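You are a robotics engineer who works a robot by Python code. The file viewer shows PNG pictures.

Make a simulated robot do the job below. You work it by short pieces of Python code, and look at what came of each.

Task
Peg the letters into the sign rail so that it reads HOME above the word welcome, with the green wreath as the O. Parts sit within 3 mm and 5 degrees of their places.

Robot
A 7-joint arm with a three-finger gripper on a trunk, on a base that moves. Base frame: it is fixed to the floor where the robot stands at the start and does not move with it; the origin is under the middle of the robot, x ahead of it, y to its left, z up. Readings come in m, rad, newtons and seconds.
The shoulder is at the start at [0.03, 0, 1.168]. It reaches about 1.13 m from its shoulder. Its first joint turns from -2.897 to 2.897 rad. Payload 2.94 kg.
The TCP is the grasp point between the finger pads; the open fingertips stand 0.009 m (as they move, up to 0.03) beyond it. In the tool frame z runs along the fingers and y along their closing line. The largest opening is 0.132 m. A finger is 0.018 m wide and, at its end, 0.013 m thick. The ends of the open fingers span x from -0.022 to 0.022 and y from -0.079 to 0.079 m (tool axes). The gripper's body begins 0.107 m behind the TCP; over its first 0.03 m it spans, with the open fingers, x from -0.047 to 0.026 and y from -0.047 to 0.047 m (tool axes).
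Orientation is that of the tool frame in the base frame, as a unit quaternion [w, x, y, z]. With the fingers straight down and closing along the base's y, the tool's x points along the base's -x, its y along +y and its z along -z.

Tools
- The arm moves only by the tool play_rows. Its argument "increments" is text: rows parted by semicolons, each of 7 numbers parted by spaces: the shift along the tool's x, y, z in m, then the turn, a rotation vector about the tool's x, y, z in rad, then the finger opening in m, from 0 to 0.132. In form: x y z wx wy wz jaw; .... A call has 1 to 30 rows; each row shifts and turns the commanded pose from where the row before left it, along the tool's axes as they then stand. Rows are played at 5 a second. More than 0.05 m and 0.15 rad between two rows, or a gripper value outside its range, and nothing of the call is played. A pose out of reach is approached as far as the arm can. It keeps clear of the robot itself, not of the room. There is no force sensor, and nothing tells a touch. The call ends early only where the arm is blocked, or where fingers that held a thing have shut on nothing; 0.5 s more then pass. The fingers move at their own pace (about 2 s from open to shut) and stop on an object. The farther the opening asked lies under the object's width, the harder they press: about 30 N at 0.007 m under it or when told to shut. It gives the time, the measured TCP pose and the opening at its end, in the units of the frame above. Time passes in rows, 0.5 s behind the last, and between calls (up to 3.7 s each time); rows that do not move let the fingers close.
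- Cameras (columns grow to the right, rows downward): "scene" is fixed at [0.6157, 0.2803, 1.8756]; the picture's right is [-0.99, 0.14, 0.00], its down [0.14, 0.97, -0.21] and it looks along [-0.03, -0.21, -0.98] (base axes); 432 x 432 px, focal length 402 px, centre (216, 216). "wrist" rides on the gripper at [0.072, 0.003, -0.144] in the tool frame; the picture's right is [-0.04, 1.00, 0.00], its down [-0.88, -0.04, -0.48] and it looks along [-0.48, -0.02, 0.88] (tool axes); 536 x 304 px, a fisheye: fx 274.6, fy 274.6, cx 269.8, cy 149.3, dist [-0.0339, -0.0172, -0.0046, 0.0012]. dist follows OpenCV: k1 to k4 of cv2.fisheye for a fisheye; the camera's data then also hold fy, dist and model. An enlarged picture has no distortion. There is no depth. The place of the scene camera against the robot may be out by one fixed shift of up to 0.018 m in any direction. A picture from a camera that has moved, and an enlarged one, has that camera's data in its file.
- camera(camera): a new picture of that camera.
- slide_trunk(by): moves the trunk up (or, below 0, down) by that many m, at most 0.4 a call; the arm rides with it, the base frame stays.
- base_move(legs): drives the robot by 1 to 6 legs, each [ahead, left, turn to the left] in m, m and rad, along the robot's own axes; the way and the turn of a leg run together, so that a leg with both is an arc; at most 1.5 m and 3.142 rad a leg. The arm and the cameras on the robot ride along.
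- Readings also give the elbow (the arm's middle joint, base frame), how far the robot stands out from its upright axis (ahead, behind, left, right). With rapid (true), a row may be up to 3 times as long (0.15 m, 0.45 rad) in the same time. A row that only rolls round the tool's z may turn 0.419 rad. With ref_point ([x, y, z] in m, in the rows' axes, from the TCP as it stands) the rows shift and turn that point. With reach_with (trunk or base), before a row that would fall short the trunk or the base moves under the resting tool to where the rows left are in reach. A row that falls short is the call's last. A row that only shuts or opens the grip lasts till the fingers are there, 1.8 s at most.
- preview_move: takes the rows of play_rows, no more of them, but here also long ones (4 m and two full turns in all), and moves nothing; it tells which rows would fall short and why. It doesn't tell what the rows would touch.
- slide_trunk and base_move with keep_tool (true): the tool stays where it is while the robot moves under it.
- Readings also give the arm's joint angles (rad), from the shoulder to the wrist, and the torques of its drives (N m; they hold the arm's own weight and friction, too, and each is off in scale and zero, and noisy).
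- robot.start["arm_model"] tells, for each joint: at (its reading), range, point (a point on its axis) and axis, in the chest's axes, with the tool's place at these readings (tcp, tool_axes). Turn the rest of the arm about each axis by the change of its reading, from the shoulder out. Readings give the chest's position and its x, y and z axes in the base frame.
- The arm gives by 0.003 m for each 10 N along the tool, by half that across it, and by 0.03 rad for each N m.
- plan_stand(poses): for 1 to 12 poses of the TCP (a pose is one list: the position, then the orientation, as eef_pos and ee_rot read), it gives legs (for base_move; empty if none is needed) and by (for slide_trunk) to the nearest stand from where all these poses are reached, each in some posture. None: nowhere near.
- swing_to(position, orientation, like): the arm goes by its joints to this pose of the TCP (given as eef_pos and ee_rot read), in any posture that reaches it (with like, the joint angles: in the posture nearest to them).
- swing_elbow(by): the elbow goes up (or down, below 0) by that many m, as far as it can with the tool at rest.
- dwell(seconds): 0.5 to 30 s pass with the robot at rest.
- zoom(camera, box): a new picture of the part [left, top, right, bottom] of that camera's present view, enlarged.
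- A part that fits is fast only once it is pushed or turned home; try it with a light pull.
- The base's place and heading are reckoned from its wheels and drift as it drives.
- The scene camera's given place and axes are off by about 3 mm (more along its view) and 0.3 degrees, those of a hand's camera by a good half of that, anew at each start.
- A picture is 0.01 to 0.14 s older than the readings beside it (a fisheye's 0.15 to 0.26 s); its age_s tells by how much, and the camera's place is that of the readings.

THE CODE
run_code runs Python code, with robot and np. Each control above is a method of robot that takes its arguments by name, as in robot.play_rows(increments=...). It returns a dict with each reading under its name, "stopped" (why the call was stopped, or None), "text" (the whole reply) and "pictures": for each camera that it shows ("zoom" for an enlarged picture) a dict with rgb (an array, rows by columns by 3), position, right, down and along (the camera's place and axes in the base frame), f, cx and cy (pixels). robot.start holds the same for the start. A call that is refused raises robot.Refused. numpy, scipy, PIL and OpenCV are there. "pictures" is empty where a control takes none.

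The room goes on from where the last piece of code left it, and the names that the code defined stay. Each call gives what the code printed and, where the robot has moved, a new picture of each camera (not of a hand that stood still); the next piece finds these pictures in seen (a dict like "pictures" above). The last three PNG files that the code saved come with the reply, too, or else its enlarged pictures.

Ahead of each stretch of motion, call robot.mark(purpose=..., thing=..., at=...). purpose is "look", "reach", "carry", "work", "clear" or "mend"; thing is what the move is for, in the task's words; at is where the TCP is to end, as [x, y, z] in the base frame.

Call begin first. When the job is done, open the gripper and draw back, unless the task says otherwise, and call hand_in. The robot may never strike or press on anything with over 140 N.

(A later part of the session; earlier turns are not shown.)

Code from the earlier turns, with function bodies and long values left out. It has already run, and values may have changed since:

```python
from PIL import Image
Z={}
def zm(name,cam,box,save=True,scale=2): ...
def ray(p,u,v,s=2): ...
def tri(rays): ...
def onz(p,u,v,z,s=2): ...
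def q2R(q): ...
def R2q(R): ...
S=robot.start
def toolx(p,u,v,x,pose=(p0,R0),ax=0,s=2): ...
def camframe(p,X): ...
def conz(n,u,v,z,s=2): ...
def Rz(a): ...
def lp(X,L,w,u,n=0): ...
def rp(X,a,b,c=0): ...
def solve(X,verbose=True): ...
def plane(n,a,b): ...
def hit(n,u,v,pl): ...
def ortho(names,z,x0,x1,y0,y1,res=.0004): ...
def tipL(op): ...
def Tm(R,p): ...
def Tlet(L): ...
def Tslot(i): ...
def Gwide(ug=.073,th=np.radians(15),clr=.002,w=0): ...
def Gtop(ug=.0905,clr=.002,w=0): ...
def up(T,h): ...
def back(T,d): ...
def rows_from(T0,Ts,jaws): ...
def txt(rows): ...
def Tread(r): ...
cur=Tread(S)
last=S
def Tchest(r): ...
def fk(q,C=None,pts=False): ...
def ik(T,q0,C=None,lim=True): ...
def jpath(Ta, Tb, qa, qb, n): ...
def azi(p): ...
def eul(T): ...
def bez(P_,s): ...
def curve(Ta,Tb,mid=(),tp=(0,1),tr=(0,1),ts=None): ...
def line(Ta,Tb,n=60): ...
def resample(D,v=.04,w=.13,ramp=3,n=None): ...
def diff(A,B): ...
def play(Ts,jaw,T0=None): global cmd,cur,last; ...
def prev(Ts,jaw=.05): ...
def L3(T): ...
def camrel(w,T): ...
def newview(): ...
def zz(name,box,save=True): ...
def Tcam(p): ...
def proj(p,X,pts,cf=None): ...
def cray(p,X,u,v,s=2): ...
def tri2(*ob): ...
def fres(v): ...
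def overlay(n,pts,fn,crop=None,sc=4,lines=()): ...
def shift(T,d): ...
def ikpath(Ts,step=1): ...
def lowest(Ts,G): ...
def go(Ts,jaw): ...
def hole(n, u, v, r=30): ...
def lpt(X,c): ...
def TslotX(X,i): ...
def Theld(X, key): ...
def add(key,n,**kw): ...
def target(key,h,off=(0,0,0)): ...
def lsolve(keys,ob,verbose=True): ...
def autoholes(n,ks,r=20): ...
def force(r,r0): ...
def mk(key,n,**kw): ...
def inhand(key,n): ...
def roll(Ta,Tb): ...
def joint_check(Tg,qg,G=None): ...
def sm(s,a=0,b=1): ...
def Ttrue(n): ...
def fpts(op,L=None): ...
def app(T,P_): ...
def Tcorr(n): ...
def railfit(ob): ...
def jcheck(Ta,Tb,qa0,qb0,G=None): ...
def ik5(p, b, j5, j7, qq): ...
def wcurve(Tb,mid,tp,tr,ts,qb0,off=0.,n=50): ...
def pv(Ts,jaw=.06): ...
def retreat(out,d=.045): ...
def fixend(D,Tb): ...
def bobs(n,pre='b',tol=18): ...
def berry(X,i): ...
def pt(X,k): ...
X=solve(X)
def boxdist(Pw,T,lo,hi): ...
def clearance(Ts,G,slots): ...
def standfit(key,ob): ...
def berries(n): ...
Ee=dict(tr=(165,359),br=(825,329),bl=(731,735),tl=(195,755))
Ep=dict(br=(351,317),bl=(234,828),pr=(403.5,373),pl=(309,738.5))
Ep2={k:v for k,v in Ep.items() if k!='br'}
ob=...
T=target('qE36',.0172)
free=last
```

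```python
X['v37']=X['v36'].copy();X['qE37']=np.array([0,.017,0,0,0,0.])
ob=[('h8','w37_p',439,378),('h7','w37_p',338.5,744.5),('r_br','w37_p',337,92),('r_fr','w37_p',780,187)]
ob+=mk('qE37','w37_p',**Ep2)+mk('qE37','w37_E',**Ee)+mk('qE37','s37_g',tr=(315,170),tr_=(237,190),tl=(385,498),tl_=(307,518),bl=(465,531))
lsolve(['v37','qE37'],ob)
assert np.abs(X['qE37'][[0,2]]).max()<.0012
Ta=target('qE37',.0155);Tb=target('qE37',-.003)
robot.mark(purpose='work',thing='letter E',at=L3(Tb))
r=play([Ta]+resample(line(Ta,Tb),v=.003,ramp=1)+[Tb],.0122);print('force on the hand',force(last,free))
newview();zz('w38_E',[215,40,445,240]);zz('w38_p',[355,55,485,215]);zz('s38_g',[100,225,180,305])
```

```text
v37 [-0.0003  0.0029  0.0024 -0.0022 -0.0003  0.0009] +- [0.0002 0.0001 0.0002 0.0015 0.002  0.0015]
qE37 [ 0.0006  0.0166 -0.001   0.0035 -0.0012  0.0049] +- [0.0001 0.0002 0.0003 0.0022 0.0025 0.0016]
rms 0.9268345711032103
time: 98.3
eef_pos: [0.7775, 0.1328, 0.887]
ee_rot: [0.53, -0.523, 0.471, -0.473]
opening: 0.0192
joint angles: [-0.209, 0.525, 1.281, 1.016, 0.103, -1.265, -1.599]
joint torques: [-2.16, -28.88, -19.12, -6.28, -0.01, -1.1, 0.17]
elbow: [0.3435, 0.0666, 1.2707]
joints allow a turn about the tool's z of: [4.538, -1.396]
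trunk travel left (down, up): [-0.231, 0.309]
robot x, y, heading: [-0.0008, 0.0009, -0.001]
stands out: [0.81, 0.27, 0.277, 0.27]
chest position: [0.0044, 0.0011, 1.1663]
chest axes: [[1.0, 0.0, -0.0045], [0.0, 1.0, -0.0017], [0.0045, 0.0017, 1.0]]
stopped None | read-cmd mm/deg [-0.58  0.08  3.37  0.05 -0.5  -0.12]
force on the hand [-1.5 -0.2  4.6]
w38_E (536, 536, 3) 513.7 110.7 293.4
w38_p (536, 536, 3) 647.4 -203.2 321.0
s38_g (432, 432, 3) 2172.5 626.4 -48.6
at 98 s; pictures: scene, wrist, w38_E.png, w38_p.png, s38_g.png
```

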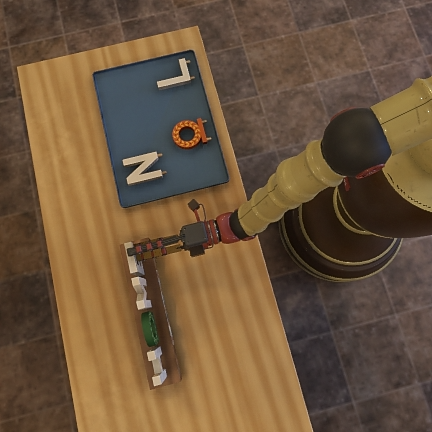

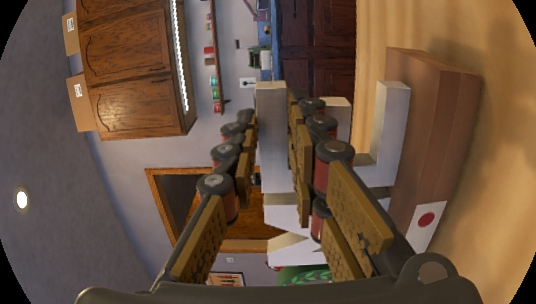

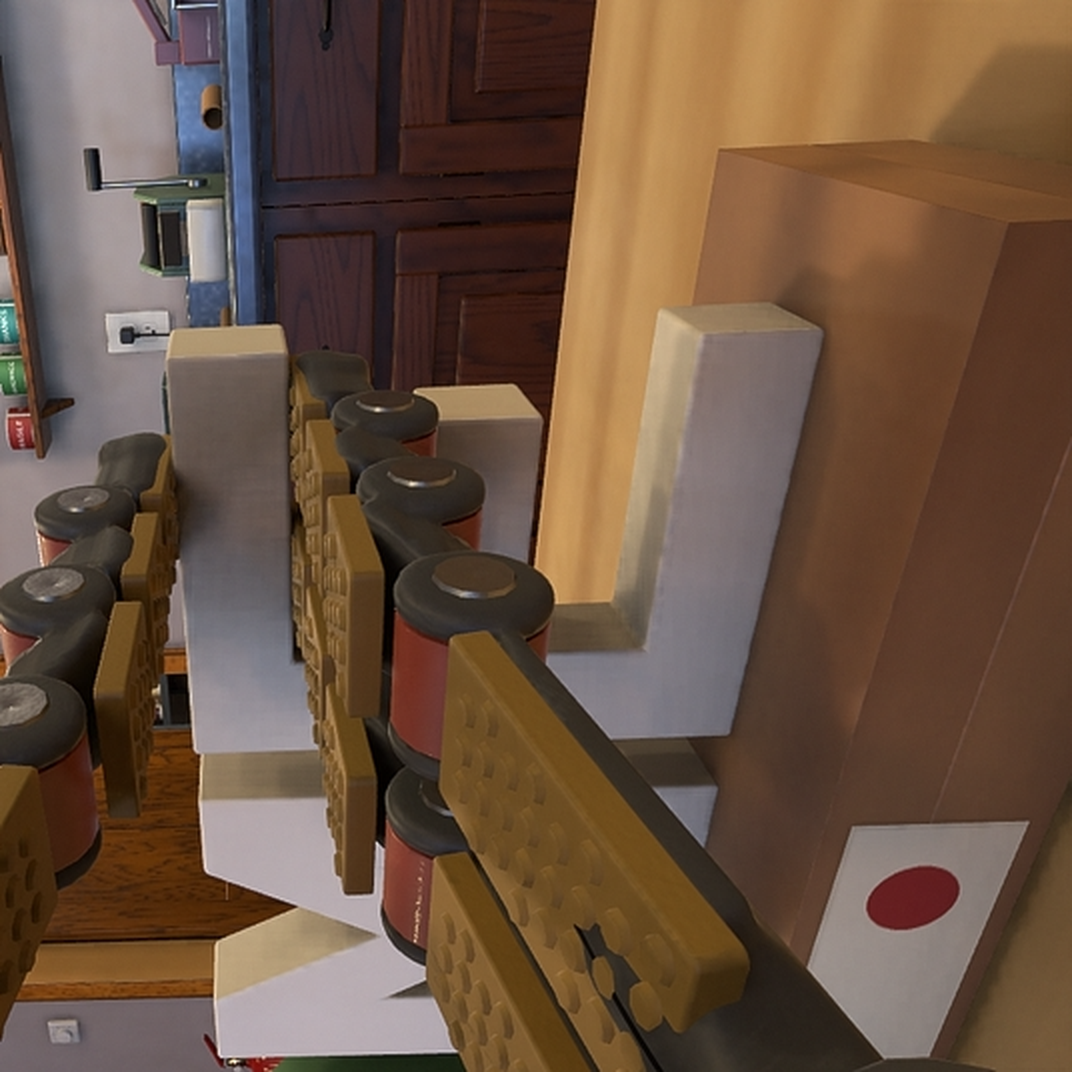

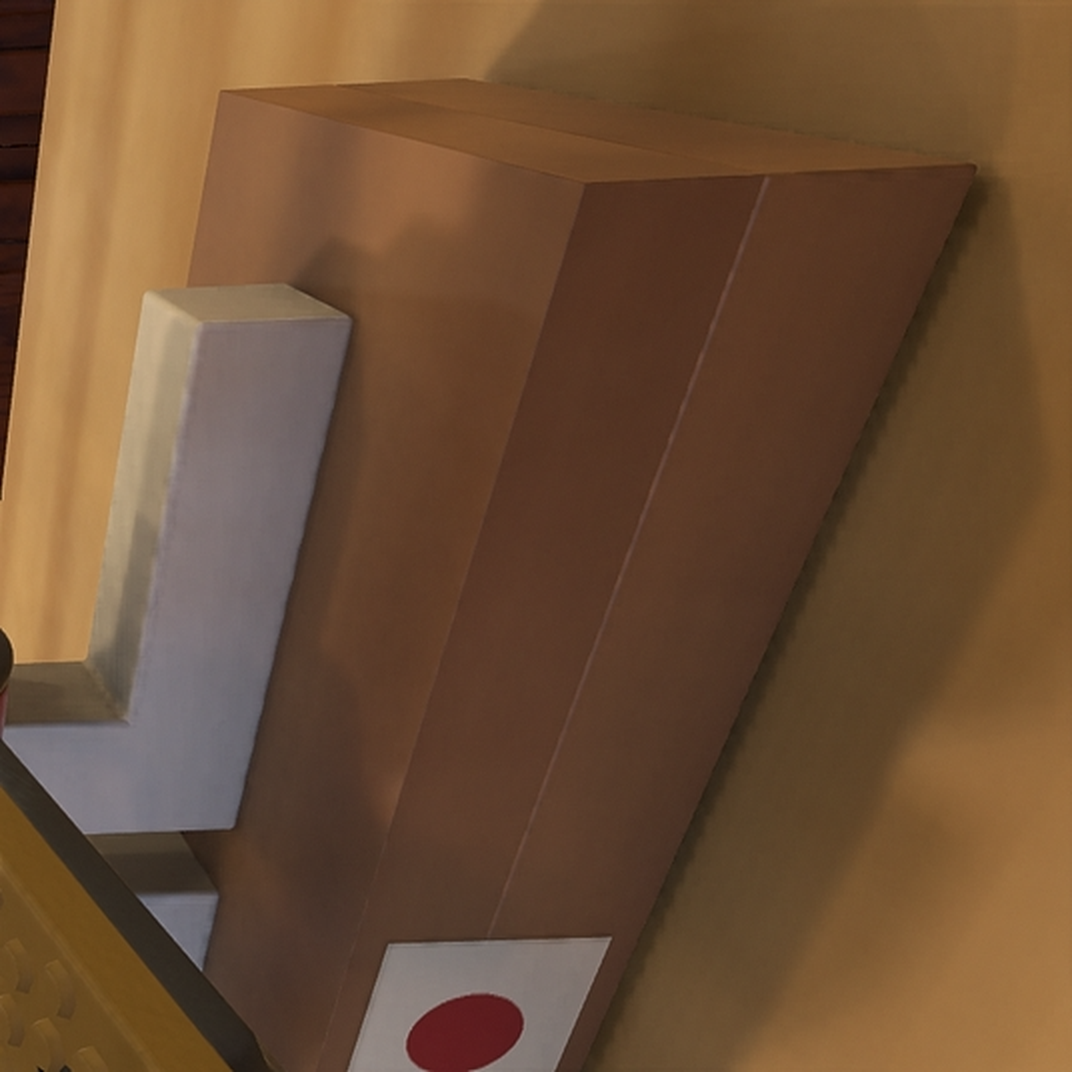

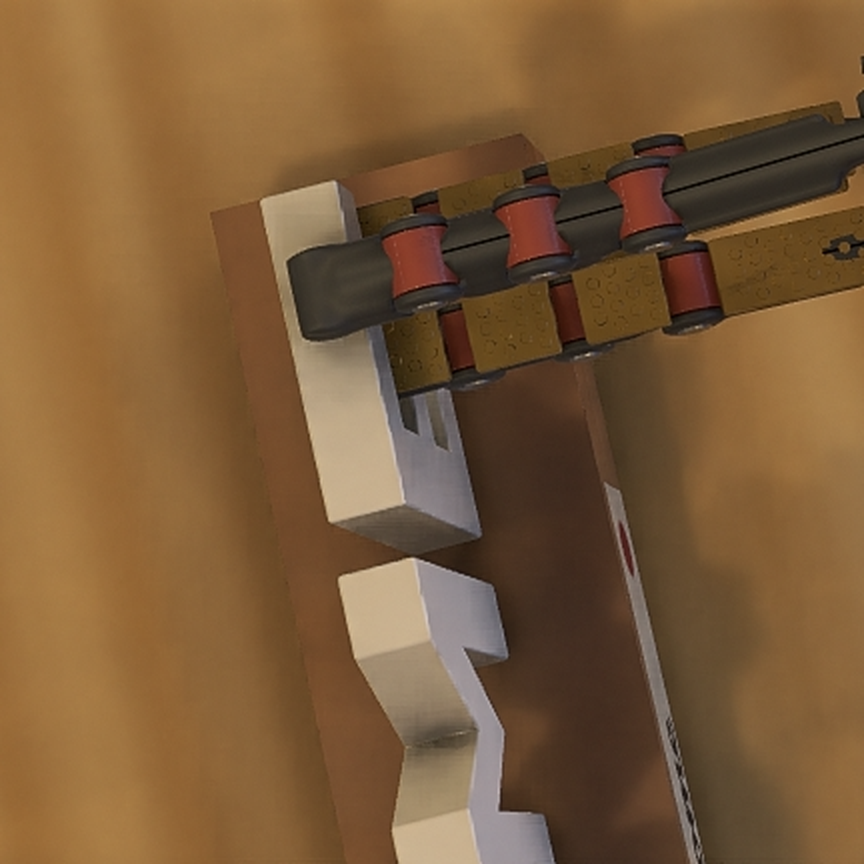

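```python
T=shift(cur,[0,0,-.006]);U_=shift(cur,[0,0,.0025])
r=play(line(cur,T,2)[1:]+[T,T]+line(T,U_,3)[1:],.0122);print('force on the hand',force(last,free))
out=shift(back(cur,.16),[0,0,.06])
robot.mark(purpose='clear',thing='letter E',at=L3(out))
r=play([cur],.0265);print('force on the hand',force(last,free))
newview();zz('w39_E',[215,40,445,240]);zz('s39_g',[100,225,180,305],False)
```

```text
time: 99.9
eef_pos: [0.7798, 0.1321, 0.8878]
ee_rot: [0.531, -0.524, 0.47, -0.472]
opening: 0.0192
joint angles: [-0.208, 0.529, 1.279, 1.012, 0.099, -1.267, -1.595]
joint torques: [-1.16, -29.33, -18.72, -6.45, -0.08, -1.66, 0.02]
elbow: [0.3431, 0.0683, 1.2645]
joints allow a turn about the tool's z of: [4.538, -1.396]
trunk travel left (down, up): [-0.231, 0.309]
robot x, y, heading: [-0.0008, 0.0009, -0.001]
stands out: [0.812, 0.27, 0.277, 0.27]
chest position: [0.007, 0.0036, 1.1645]
chest axes: [[1.0, -0.0001, -0.005], [0.0, 1.0, -0.0019], [0.005, 0.0019, 1.0]]
stopped None | read-cmd mm/deg [ 2.3  -0.7  -1.7  -0.   -0.    0.23]
force on the hand [1.  0.3 2.7]
time: 100.7
eef_pos: [0.7793, 0.131, 0.8879]
ee_rot: [0.529, -0.525, 0.474, -0.47]
opening: 0.0263
joint angles: [-0.208, 0.518, 1.281, 1.023, 0.099, -1.258, -1.593]
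joint torques: [-2.41, -31.3, -20.83, -7.31, -0.03, -2.09, -0.07]
elbow: [0.3404, 0.0678, 1.2709]
joints allow a turn about the tool's z of: [4.538, -1.396]
trunk travel left (down, up): [-0.231, 0.309]
robot x, y, heading: [-0.0008, 0.0009, -0.001]
stands out: [0.81, 0.27, 0.277, 0.27]
chest position: [0.0072, 0.0036, 1.1646]
chest axes: [[1.0, 0.0, -0.0052], [0.0, 1.0, -0.0019], [0.0052, 0.0019, 1.0]]
stopped None | read-cmd mm/deg [-0.5  -1.1   0.1   0.14  0.52 -0.17]
force on the hand [-0.1 -0.1  0.9]
w39_E (536, 536, 3) 513.7 110.7 293.4
s39_g (432, 432, 3) 2172.5 626.4 -48.6
at 101 s; pictures: scene, wrist, w39_E.png
```

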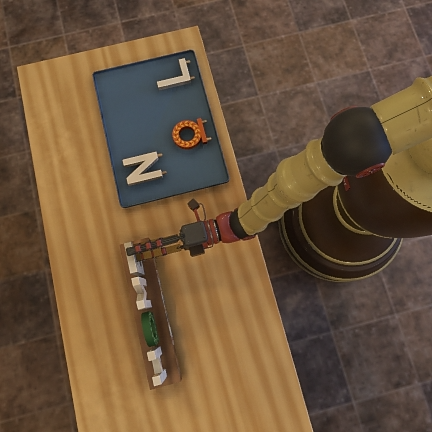

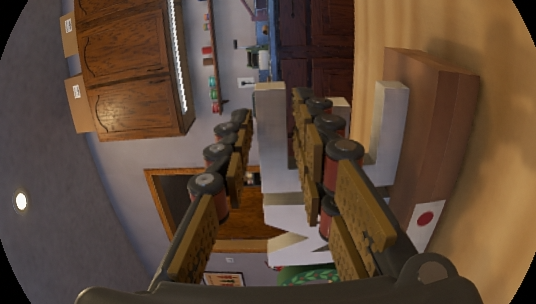

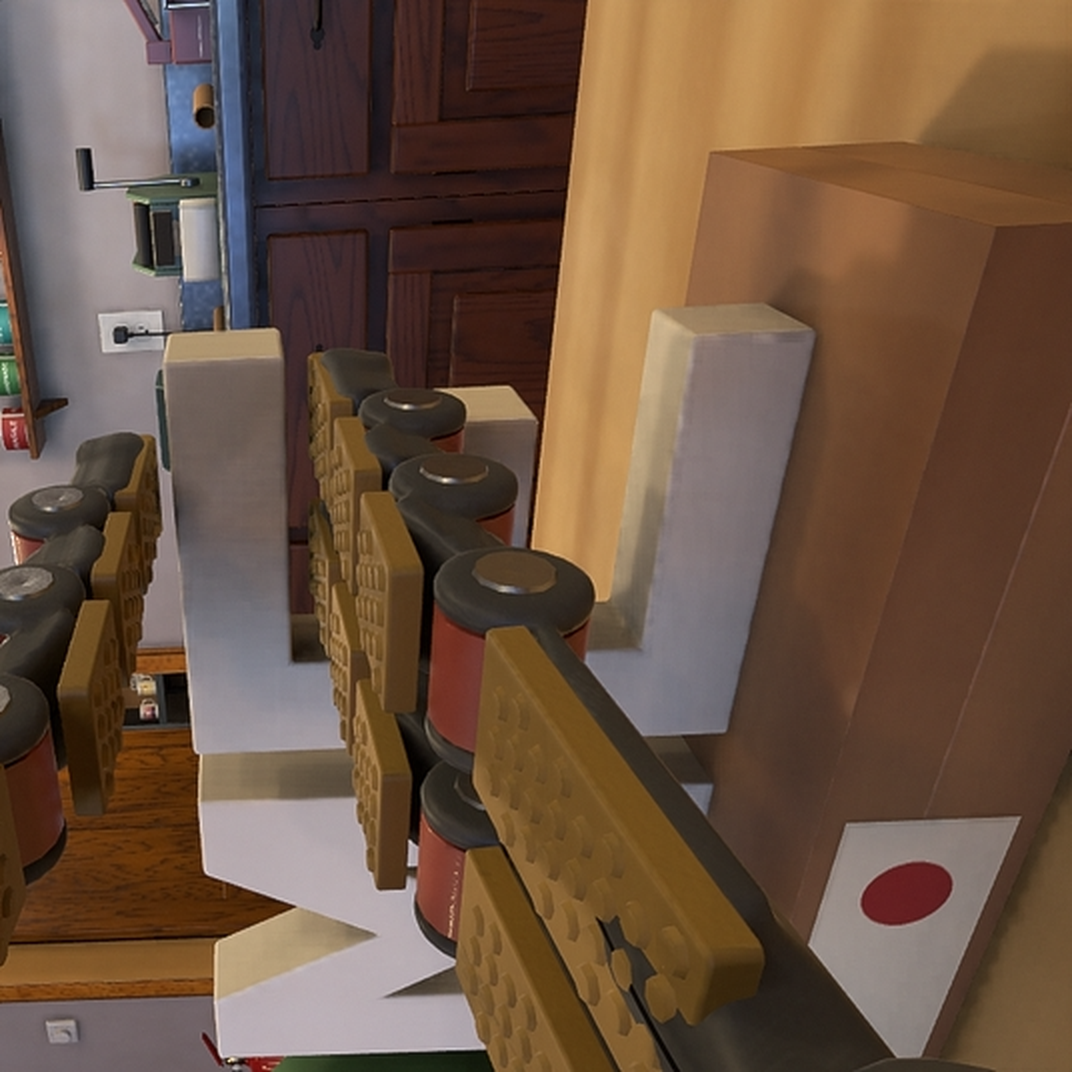

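```python
o1=shift(back(cur,.03),[0,0,.0005])
D=line(cur,o1,20)+[Tm(cur[:3,:3],bez([o1[:3,3],back(cur,.09)[:3,3],out[:3,3]],s_)) for s_ in np.linspace(0,1,60)[1:]]
Ts=resample(D,v=.03,ramp=3);jw=[.0265 if np.linalg.norm(T[:3,3]-cur[:3,3])<.06 else .132 for T in Ts];print(jw)
r=go(Ts,jw)
newview();zz('w40_all',[170,40,400,290],False)
Image.fromarray(np.rot90(Z['w40_all']['rgb'],-1)).resize((1072,1072),Image.LANCZOS).save('front.png')
zz('s40_r1',[100,230,190,320]);zz('s40_r2',[115,305,205,395])
```

```text
[0.0265, 0.0265, 0.0265, 0.132, 0.132, 0.132, 0.132, 0.132, 0.132]
9 every row is in reach
time: 103.4
eef_pos: [0.6194, 0.1143, 0.9445]
ee_rot: [0.529, -0.525, 0.472, -0.47]
opening: 0.1321
joint angles: [-0.253, 0.094, 1.459, 1.48, 0.14, -1.47, -1.576]
joint torques: [-2.06, -22.49, -18.54, -4.39, -0.01, -1.96, -0.03]
elbow: [0.266, 0.0612, 1.3532]
joints allow a turn about the tool's z of: [4.538, -1.396]
trunk travel left (down, up): [-0.231, 0.309]
robot x, y, heading: [-0.0008, 0.0009, -0.001]
stands out: [0.631, 0.27, 0.277, 0.27]
chest position: [0.0046, 0.0021, 1.1662]
chest axes: [[1.0, 0.0, -0.0037], [0.0, 1.0, -0.0017], [0.0037, 0.0017, 1.0]]
stopped None | read-cmd mm/deg [-1.43  0.25 -1.82 -0.11 -0.12  0.12]
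w40_all (536, 536, 3) 485.4 229.3 227.2
s40_r1 (432, 432, 3) 1931.1 556.8 -67.2
s40_r2 (432, 432, 3) 1931.1 484.8 -427.2
at 103 s; pictures: scene, wrist, front.png, s40_r1.png, s40_r2.png
```

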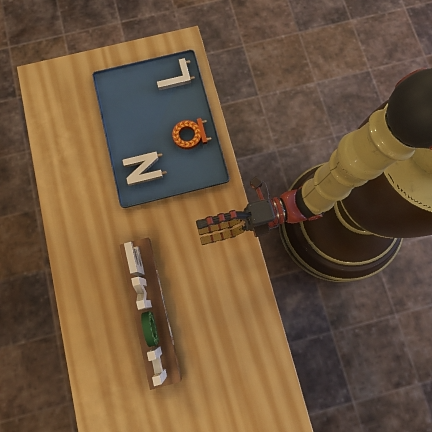

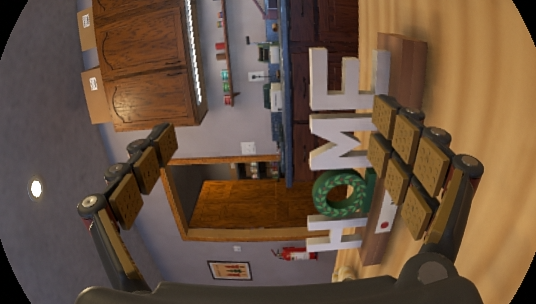

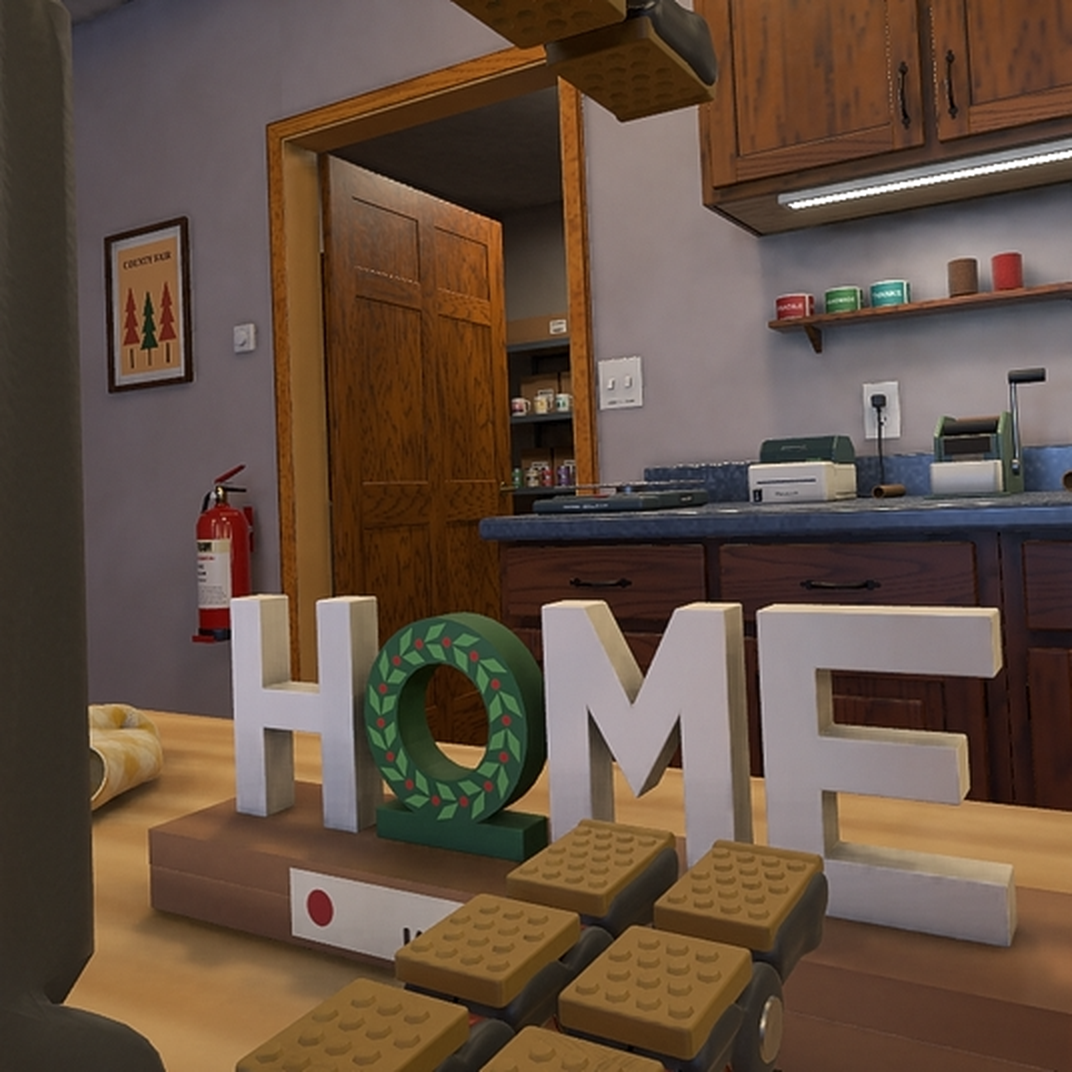

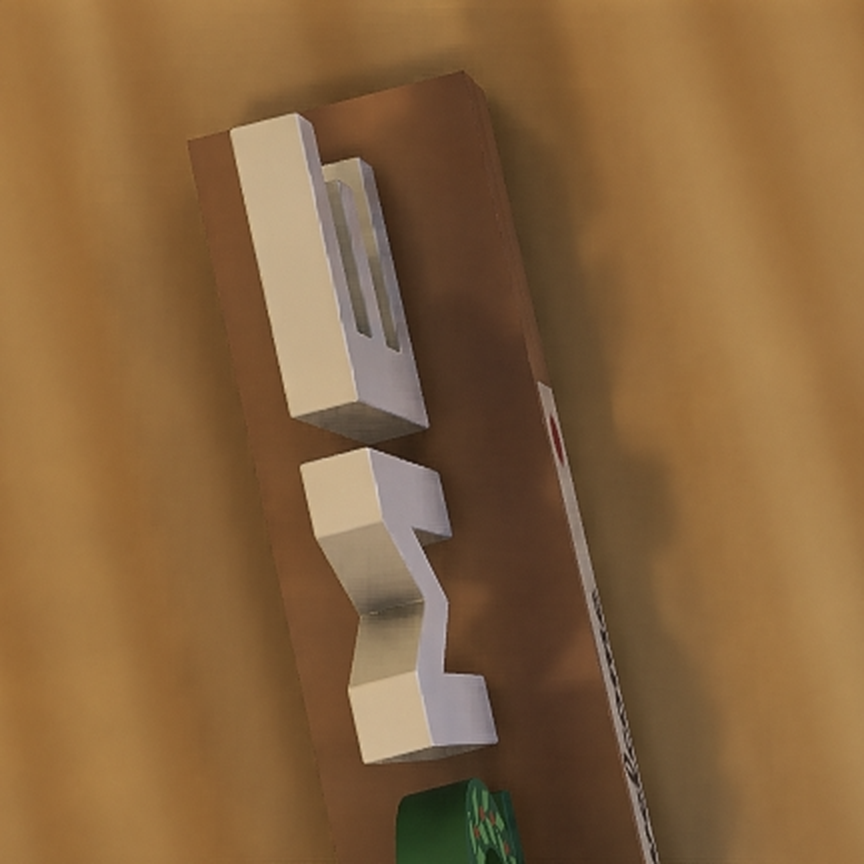

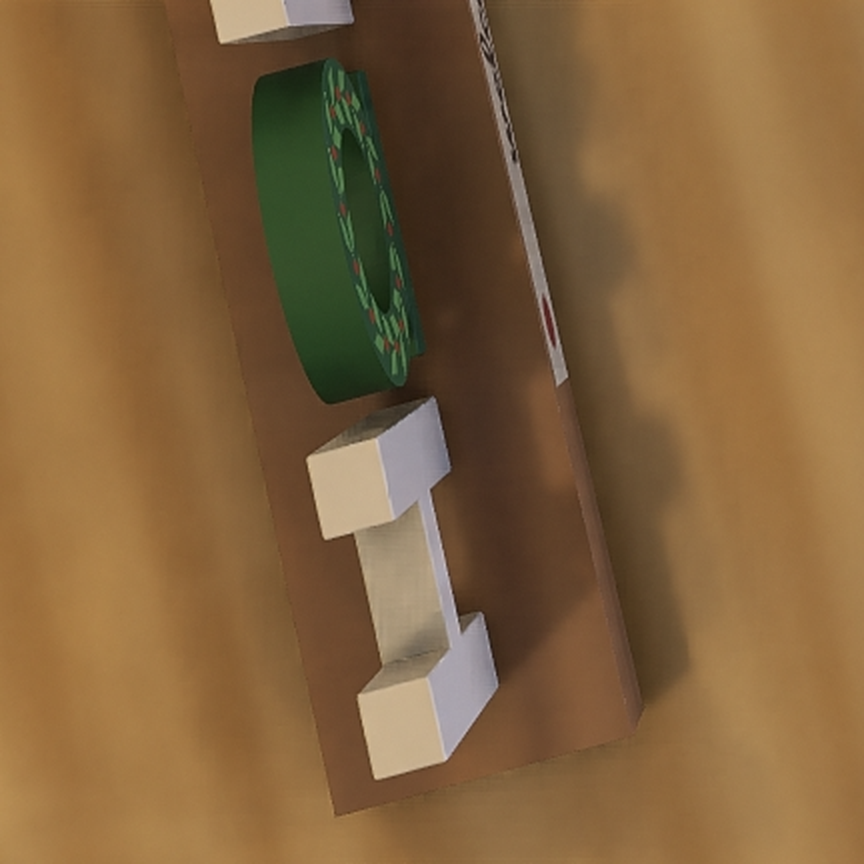

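```python
un_=lambda **kw:{k:(v,1071-u) for k,(u,v) in kw.items()}
X['v40']=np.zeros(6)
for k in('qHf','qOf','qMf','qEf'): X[k]=np.zeros(6)
ob=[('r_fl','w40_all',*un_(a=(148,829))['a']),('r_flb','w40_all',*un_(a=(151,907))['a'])]
ob+=mk('qHf','w40_all',**un_(tl=(230,598),bl=(236,812),br=(358,832)))+mk('qMf','w40_all',**un_(tl=(541,606)))+mk('qEf','w40_all',**un_(tl=(756,610),tr=(992,615),br=(1009,946)))
ob+=mk('qHf','s40_r2',tr=(377,436),tr_=(305,457),tl=(445,760),tl_=(373,780),br=(435,395),bl=(499,684))+mk('qMf','s40_r1',tr=(368,446),tr_=(300,465),tl=(432,746),tl_=(363,765),br=(439,471),bl=(498,742))+mk('qEf','s40_r1',tr=(298,112),tr_=(229,129),tl=(358,399),tl_=(290,417),br=(372,166),bl=(429,428))+mk('qOf','s40_r2',br=(367,71),bl=(426,352))
import io,contextlib
ks=['v40','qHf','qOf','qMf','qEf']
with contextlib.redirect_stdout(io.StringIO()): lsolve(['v40'],ob)
ob+=bobs('w40_all','qOf:y',6);lsolve(ks,ob)
for k in ks[1:]: print(k[1],'mm',(X[k][:3]*1e3).round(1),'deg',np.degrees(X[k][3:]).round(1))
a=S['pictures']['scene']['rgb'];b=seen['scene']['rgb']
Image.fromarray(np.concatenate([a[40:220,85:245],b[40:220,85:245]],1)).resize((1280,720),Image.LANCZOS).save('cmp.png')
```

```text
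11 berries
v40 [-0.0002  0.0027  0.0018  0.0021  0.0004 -0.0014] +- [0.0008 0.0005 0.001  0.0024 0.003  0.002 ]
qHf [ 0.0007  0.0005  0.0004 -0.0054 -0.0011  0.0014] +- [0.0002 0.0004 0.0002 0.0022 0.0028 0.0024]
qOf [-0.0007  0.0002  0.0007 -0.0045 -0.0078 -0.0035] +- [0.0002 0.0005 0.0003 0.0091 0.0045 0.0058]
qMf [ 0.0002  0.      0.0006 -0.0043 -0.0017  0.0008] +- [0.0002 0.0007 0.0002 0.0023 0.0028 0.0024]
qEf [-0.0002  0.0002  0.0005 -0.0018 -0.0019 -0.0018] +- [0.0002 0.0008 0.0003 0.0024 0.003  0.0021]
rms 0.499371449837307
H mm [0.7 0.5 0.4] deg [-0.3 -0.1  0.1]
O mm [-0.7  0.2  0.7] deg [-0.3 -0.4 -0.2]
M mm [0.2 0.  0.6] deg [-0.2 -0.1  0. ]
E mm [-0.2  0.2  0.5] deg [-0.1 -0.1 -0.1]
at 103 s; pictures: cmp.png
```

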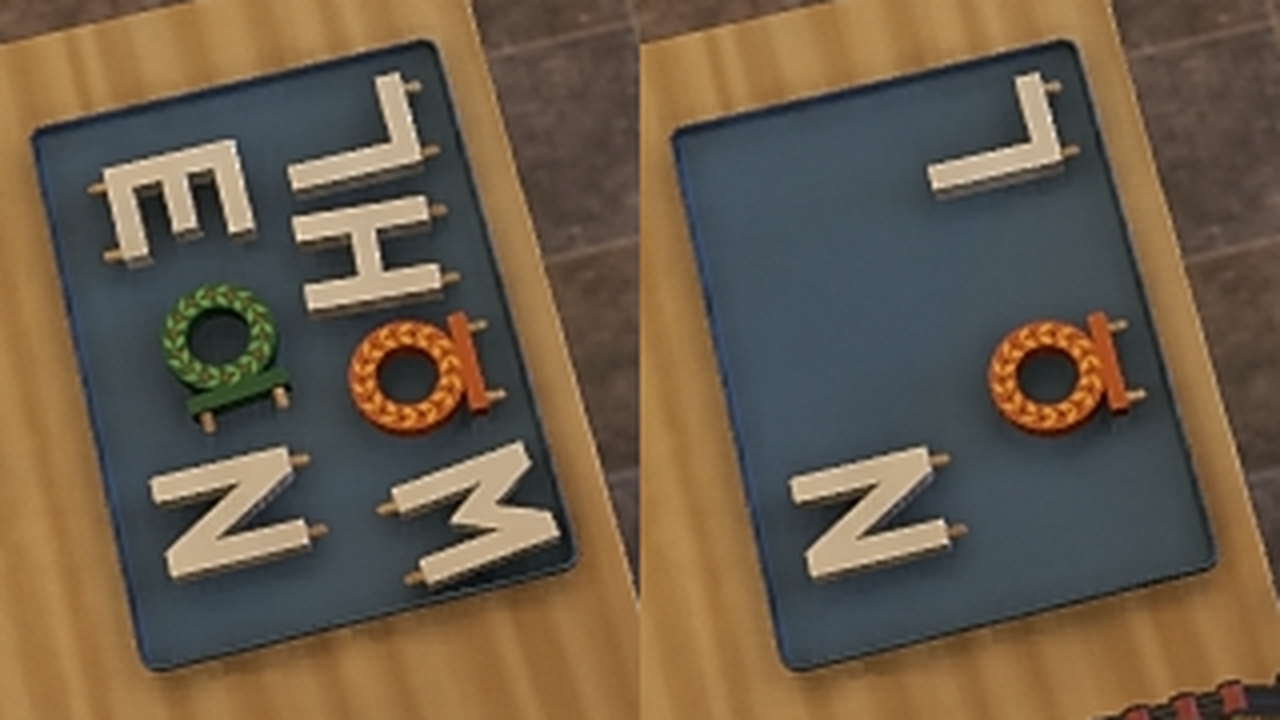

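Request:
hand_in()

```text
Handed in.
```

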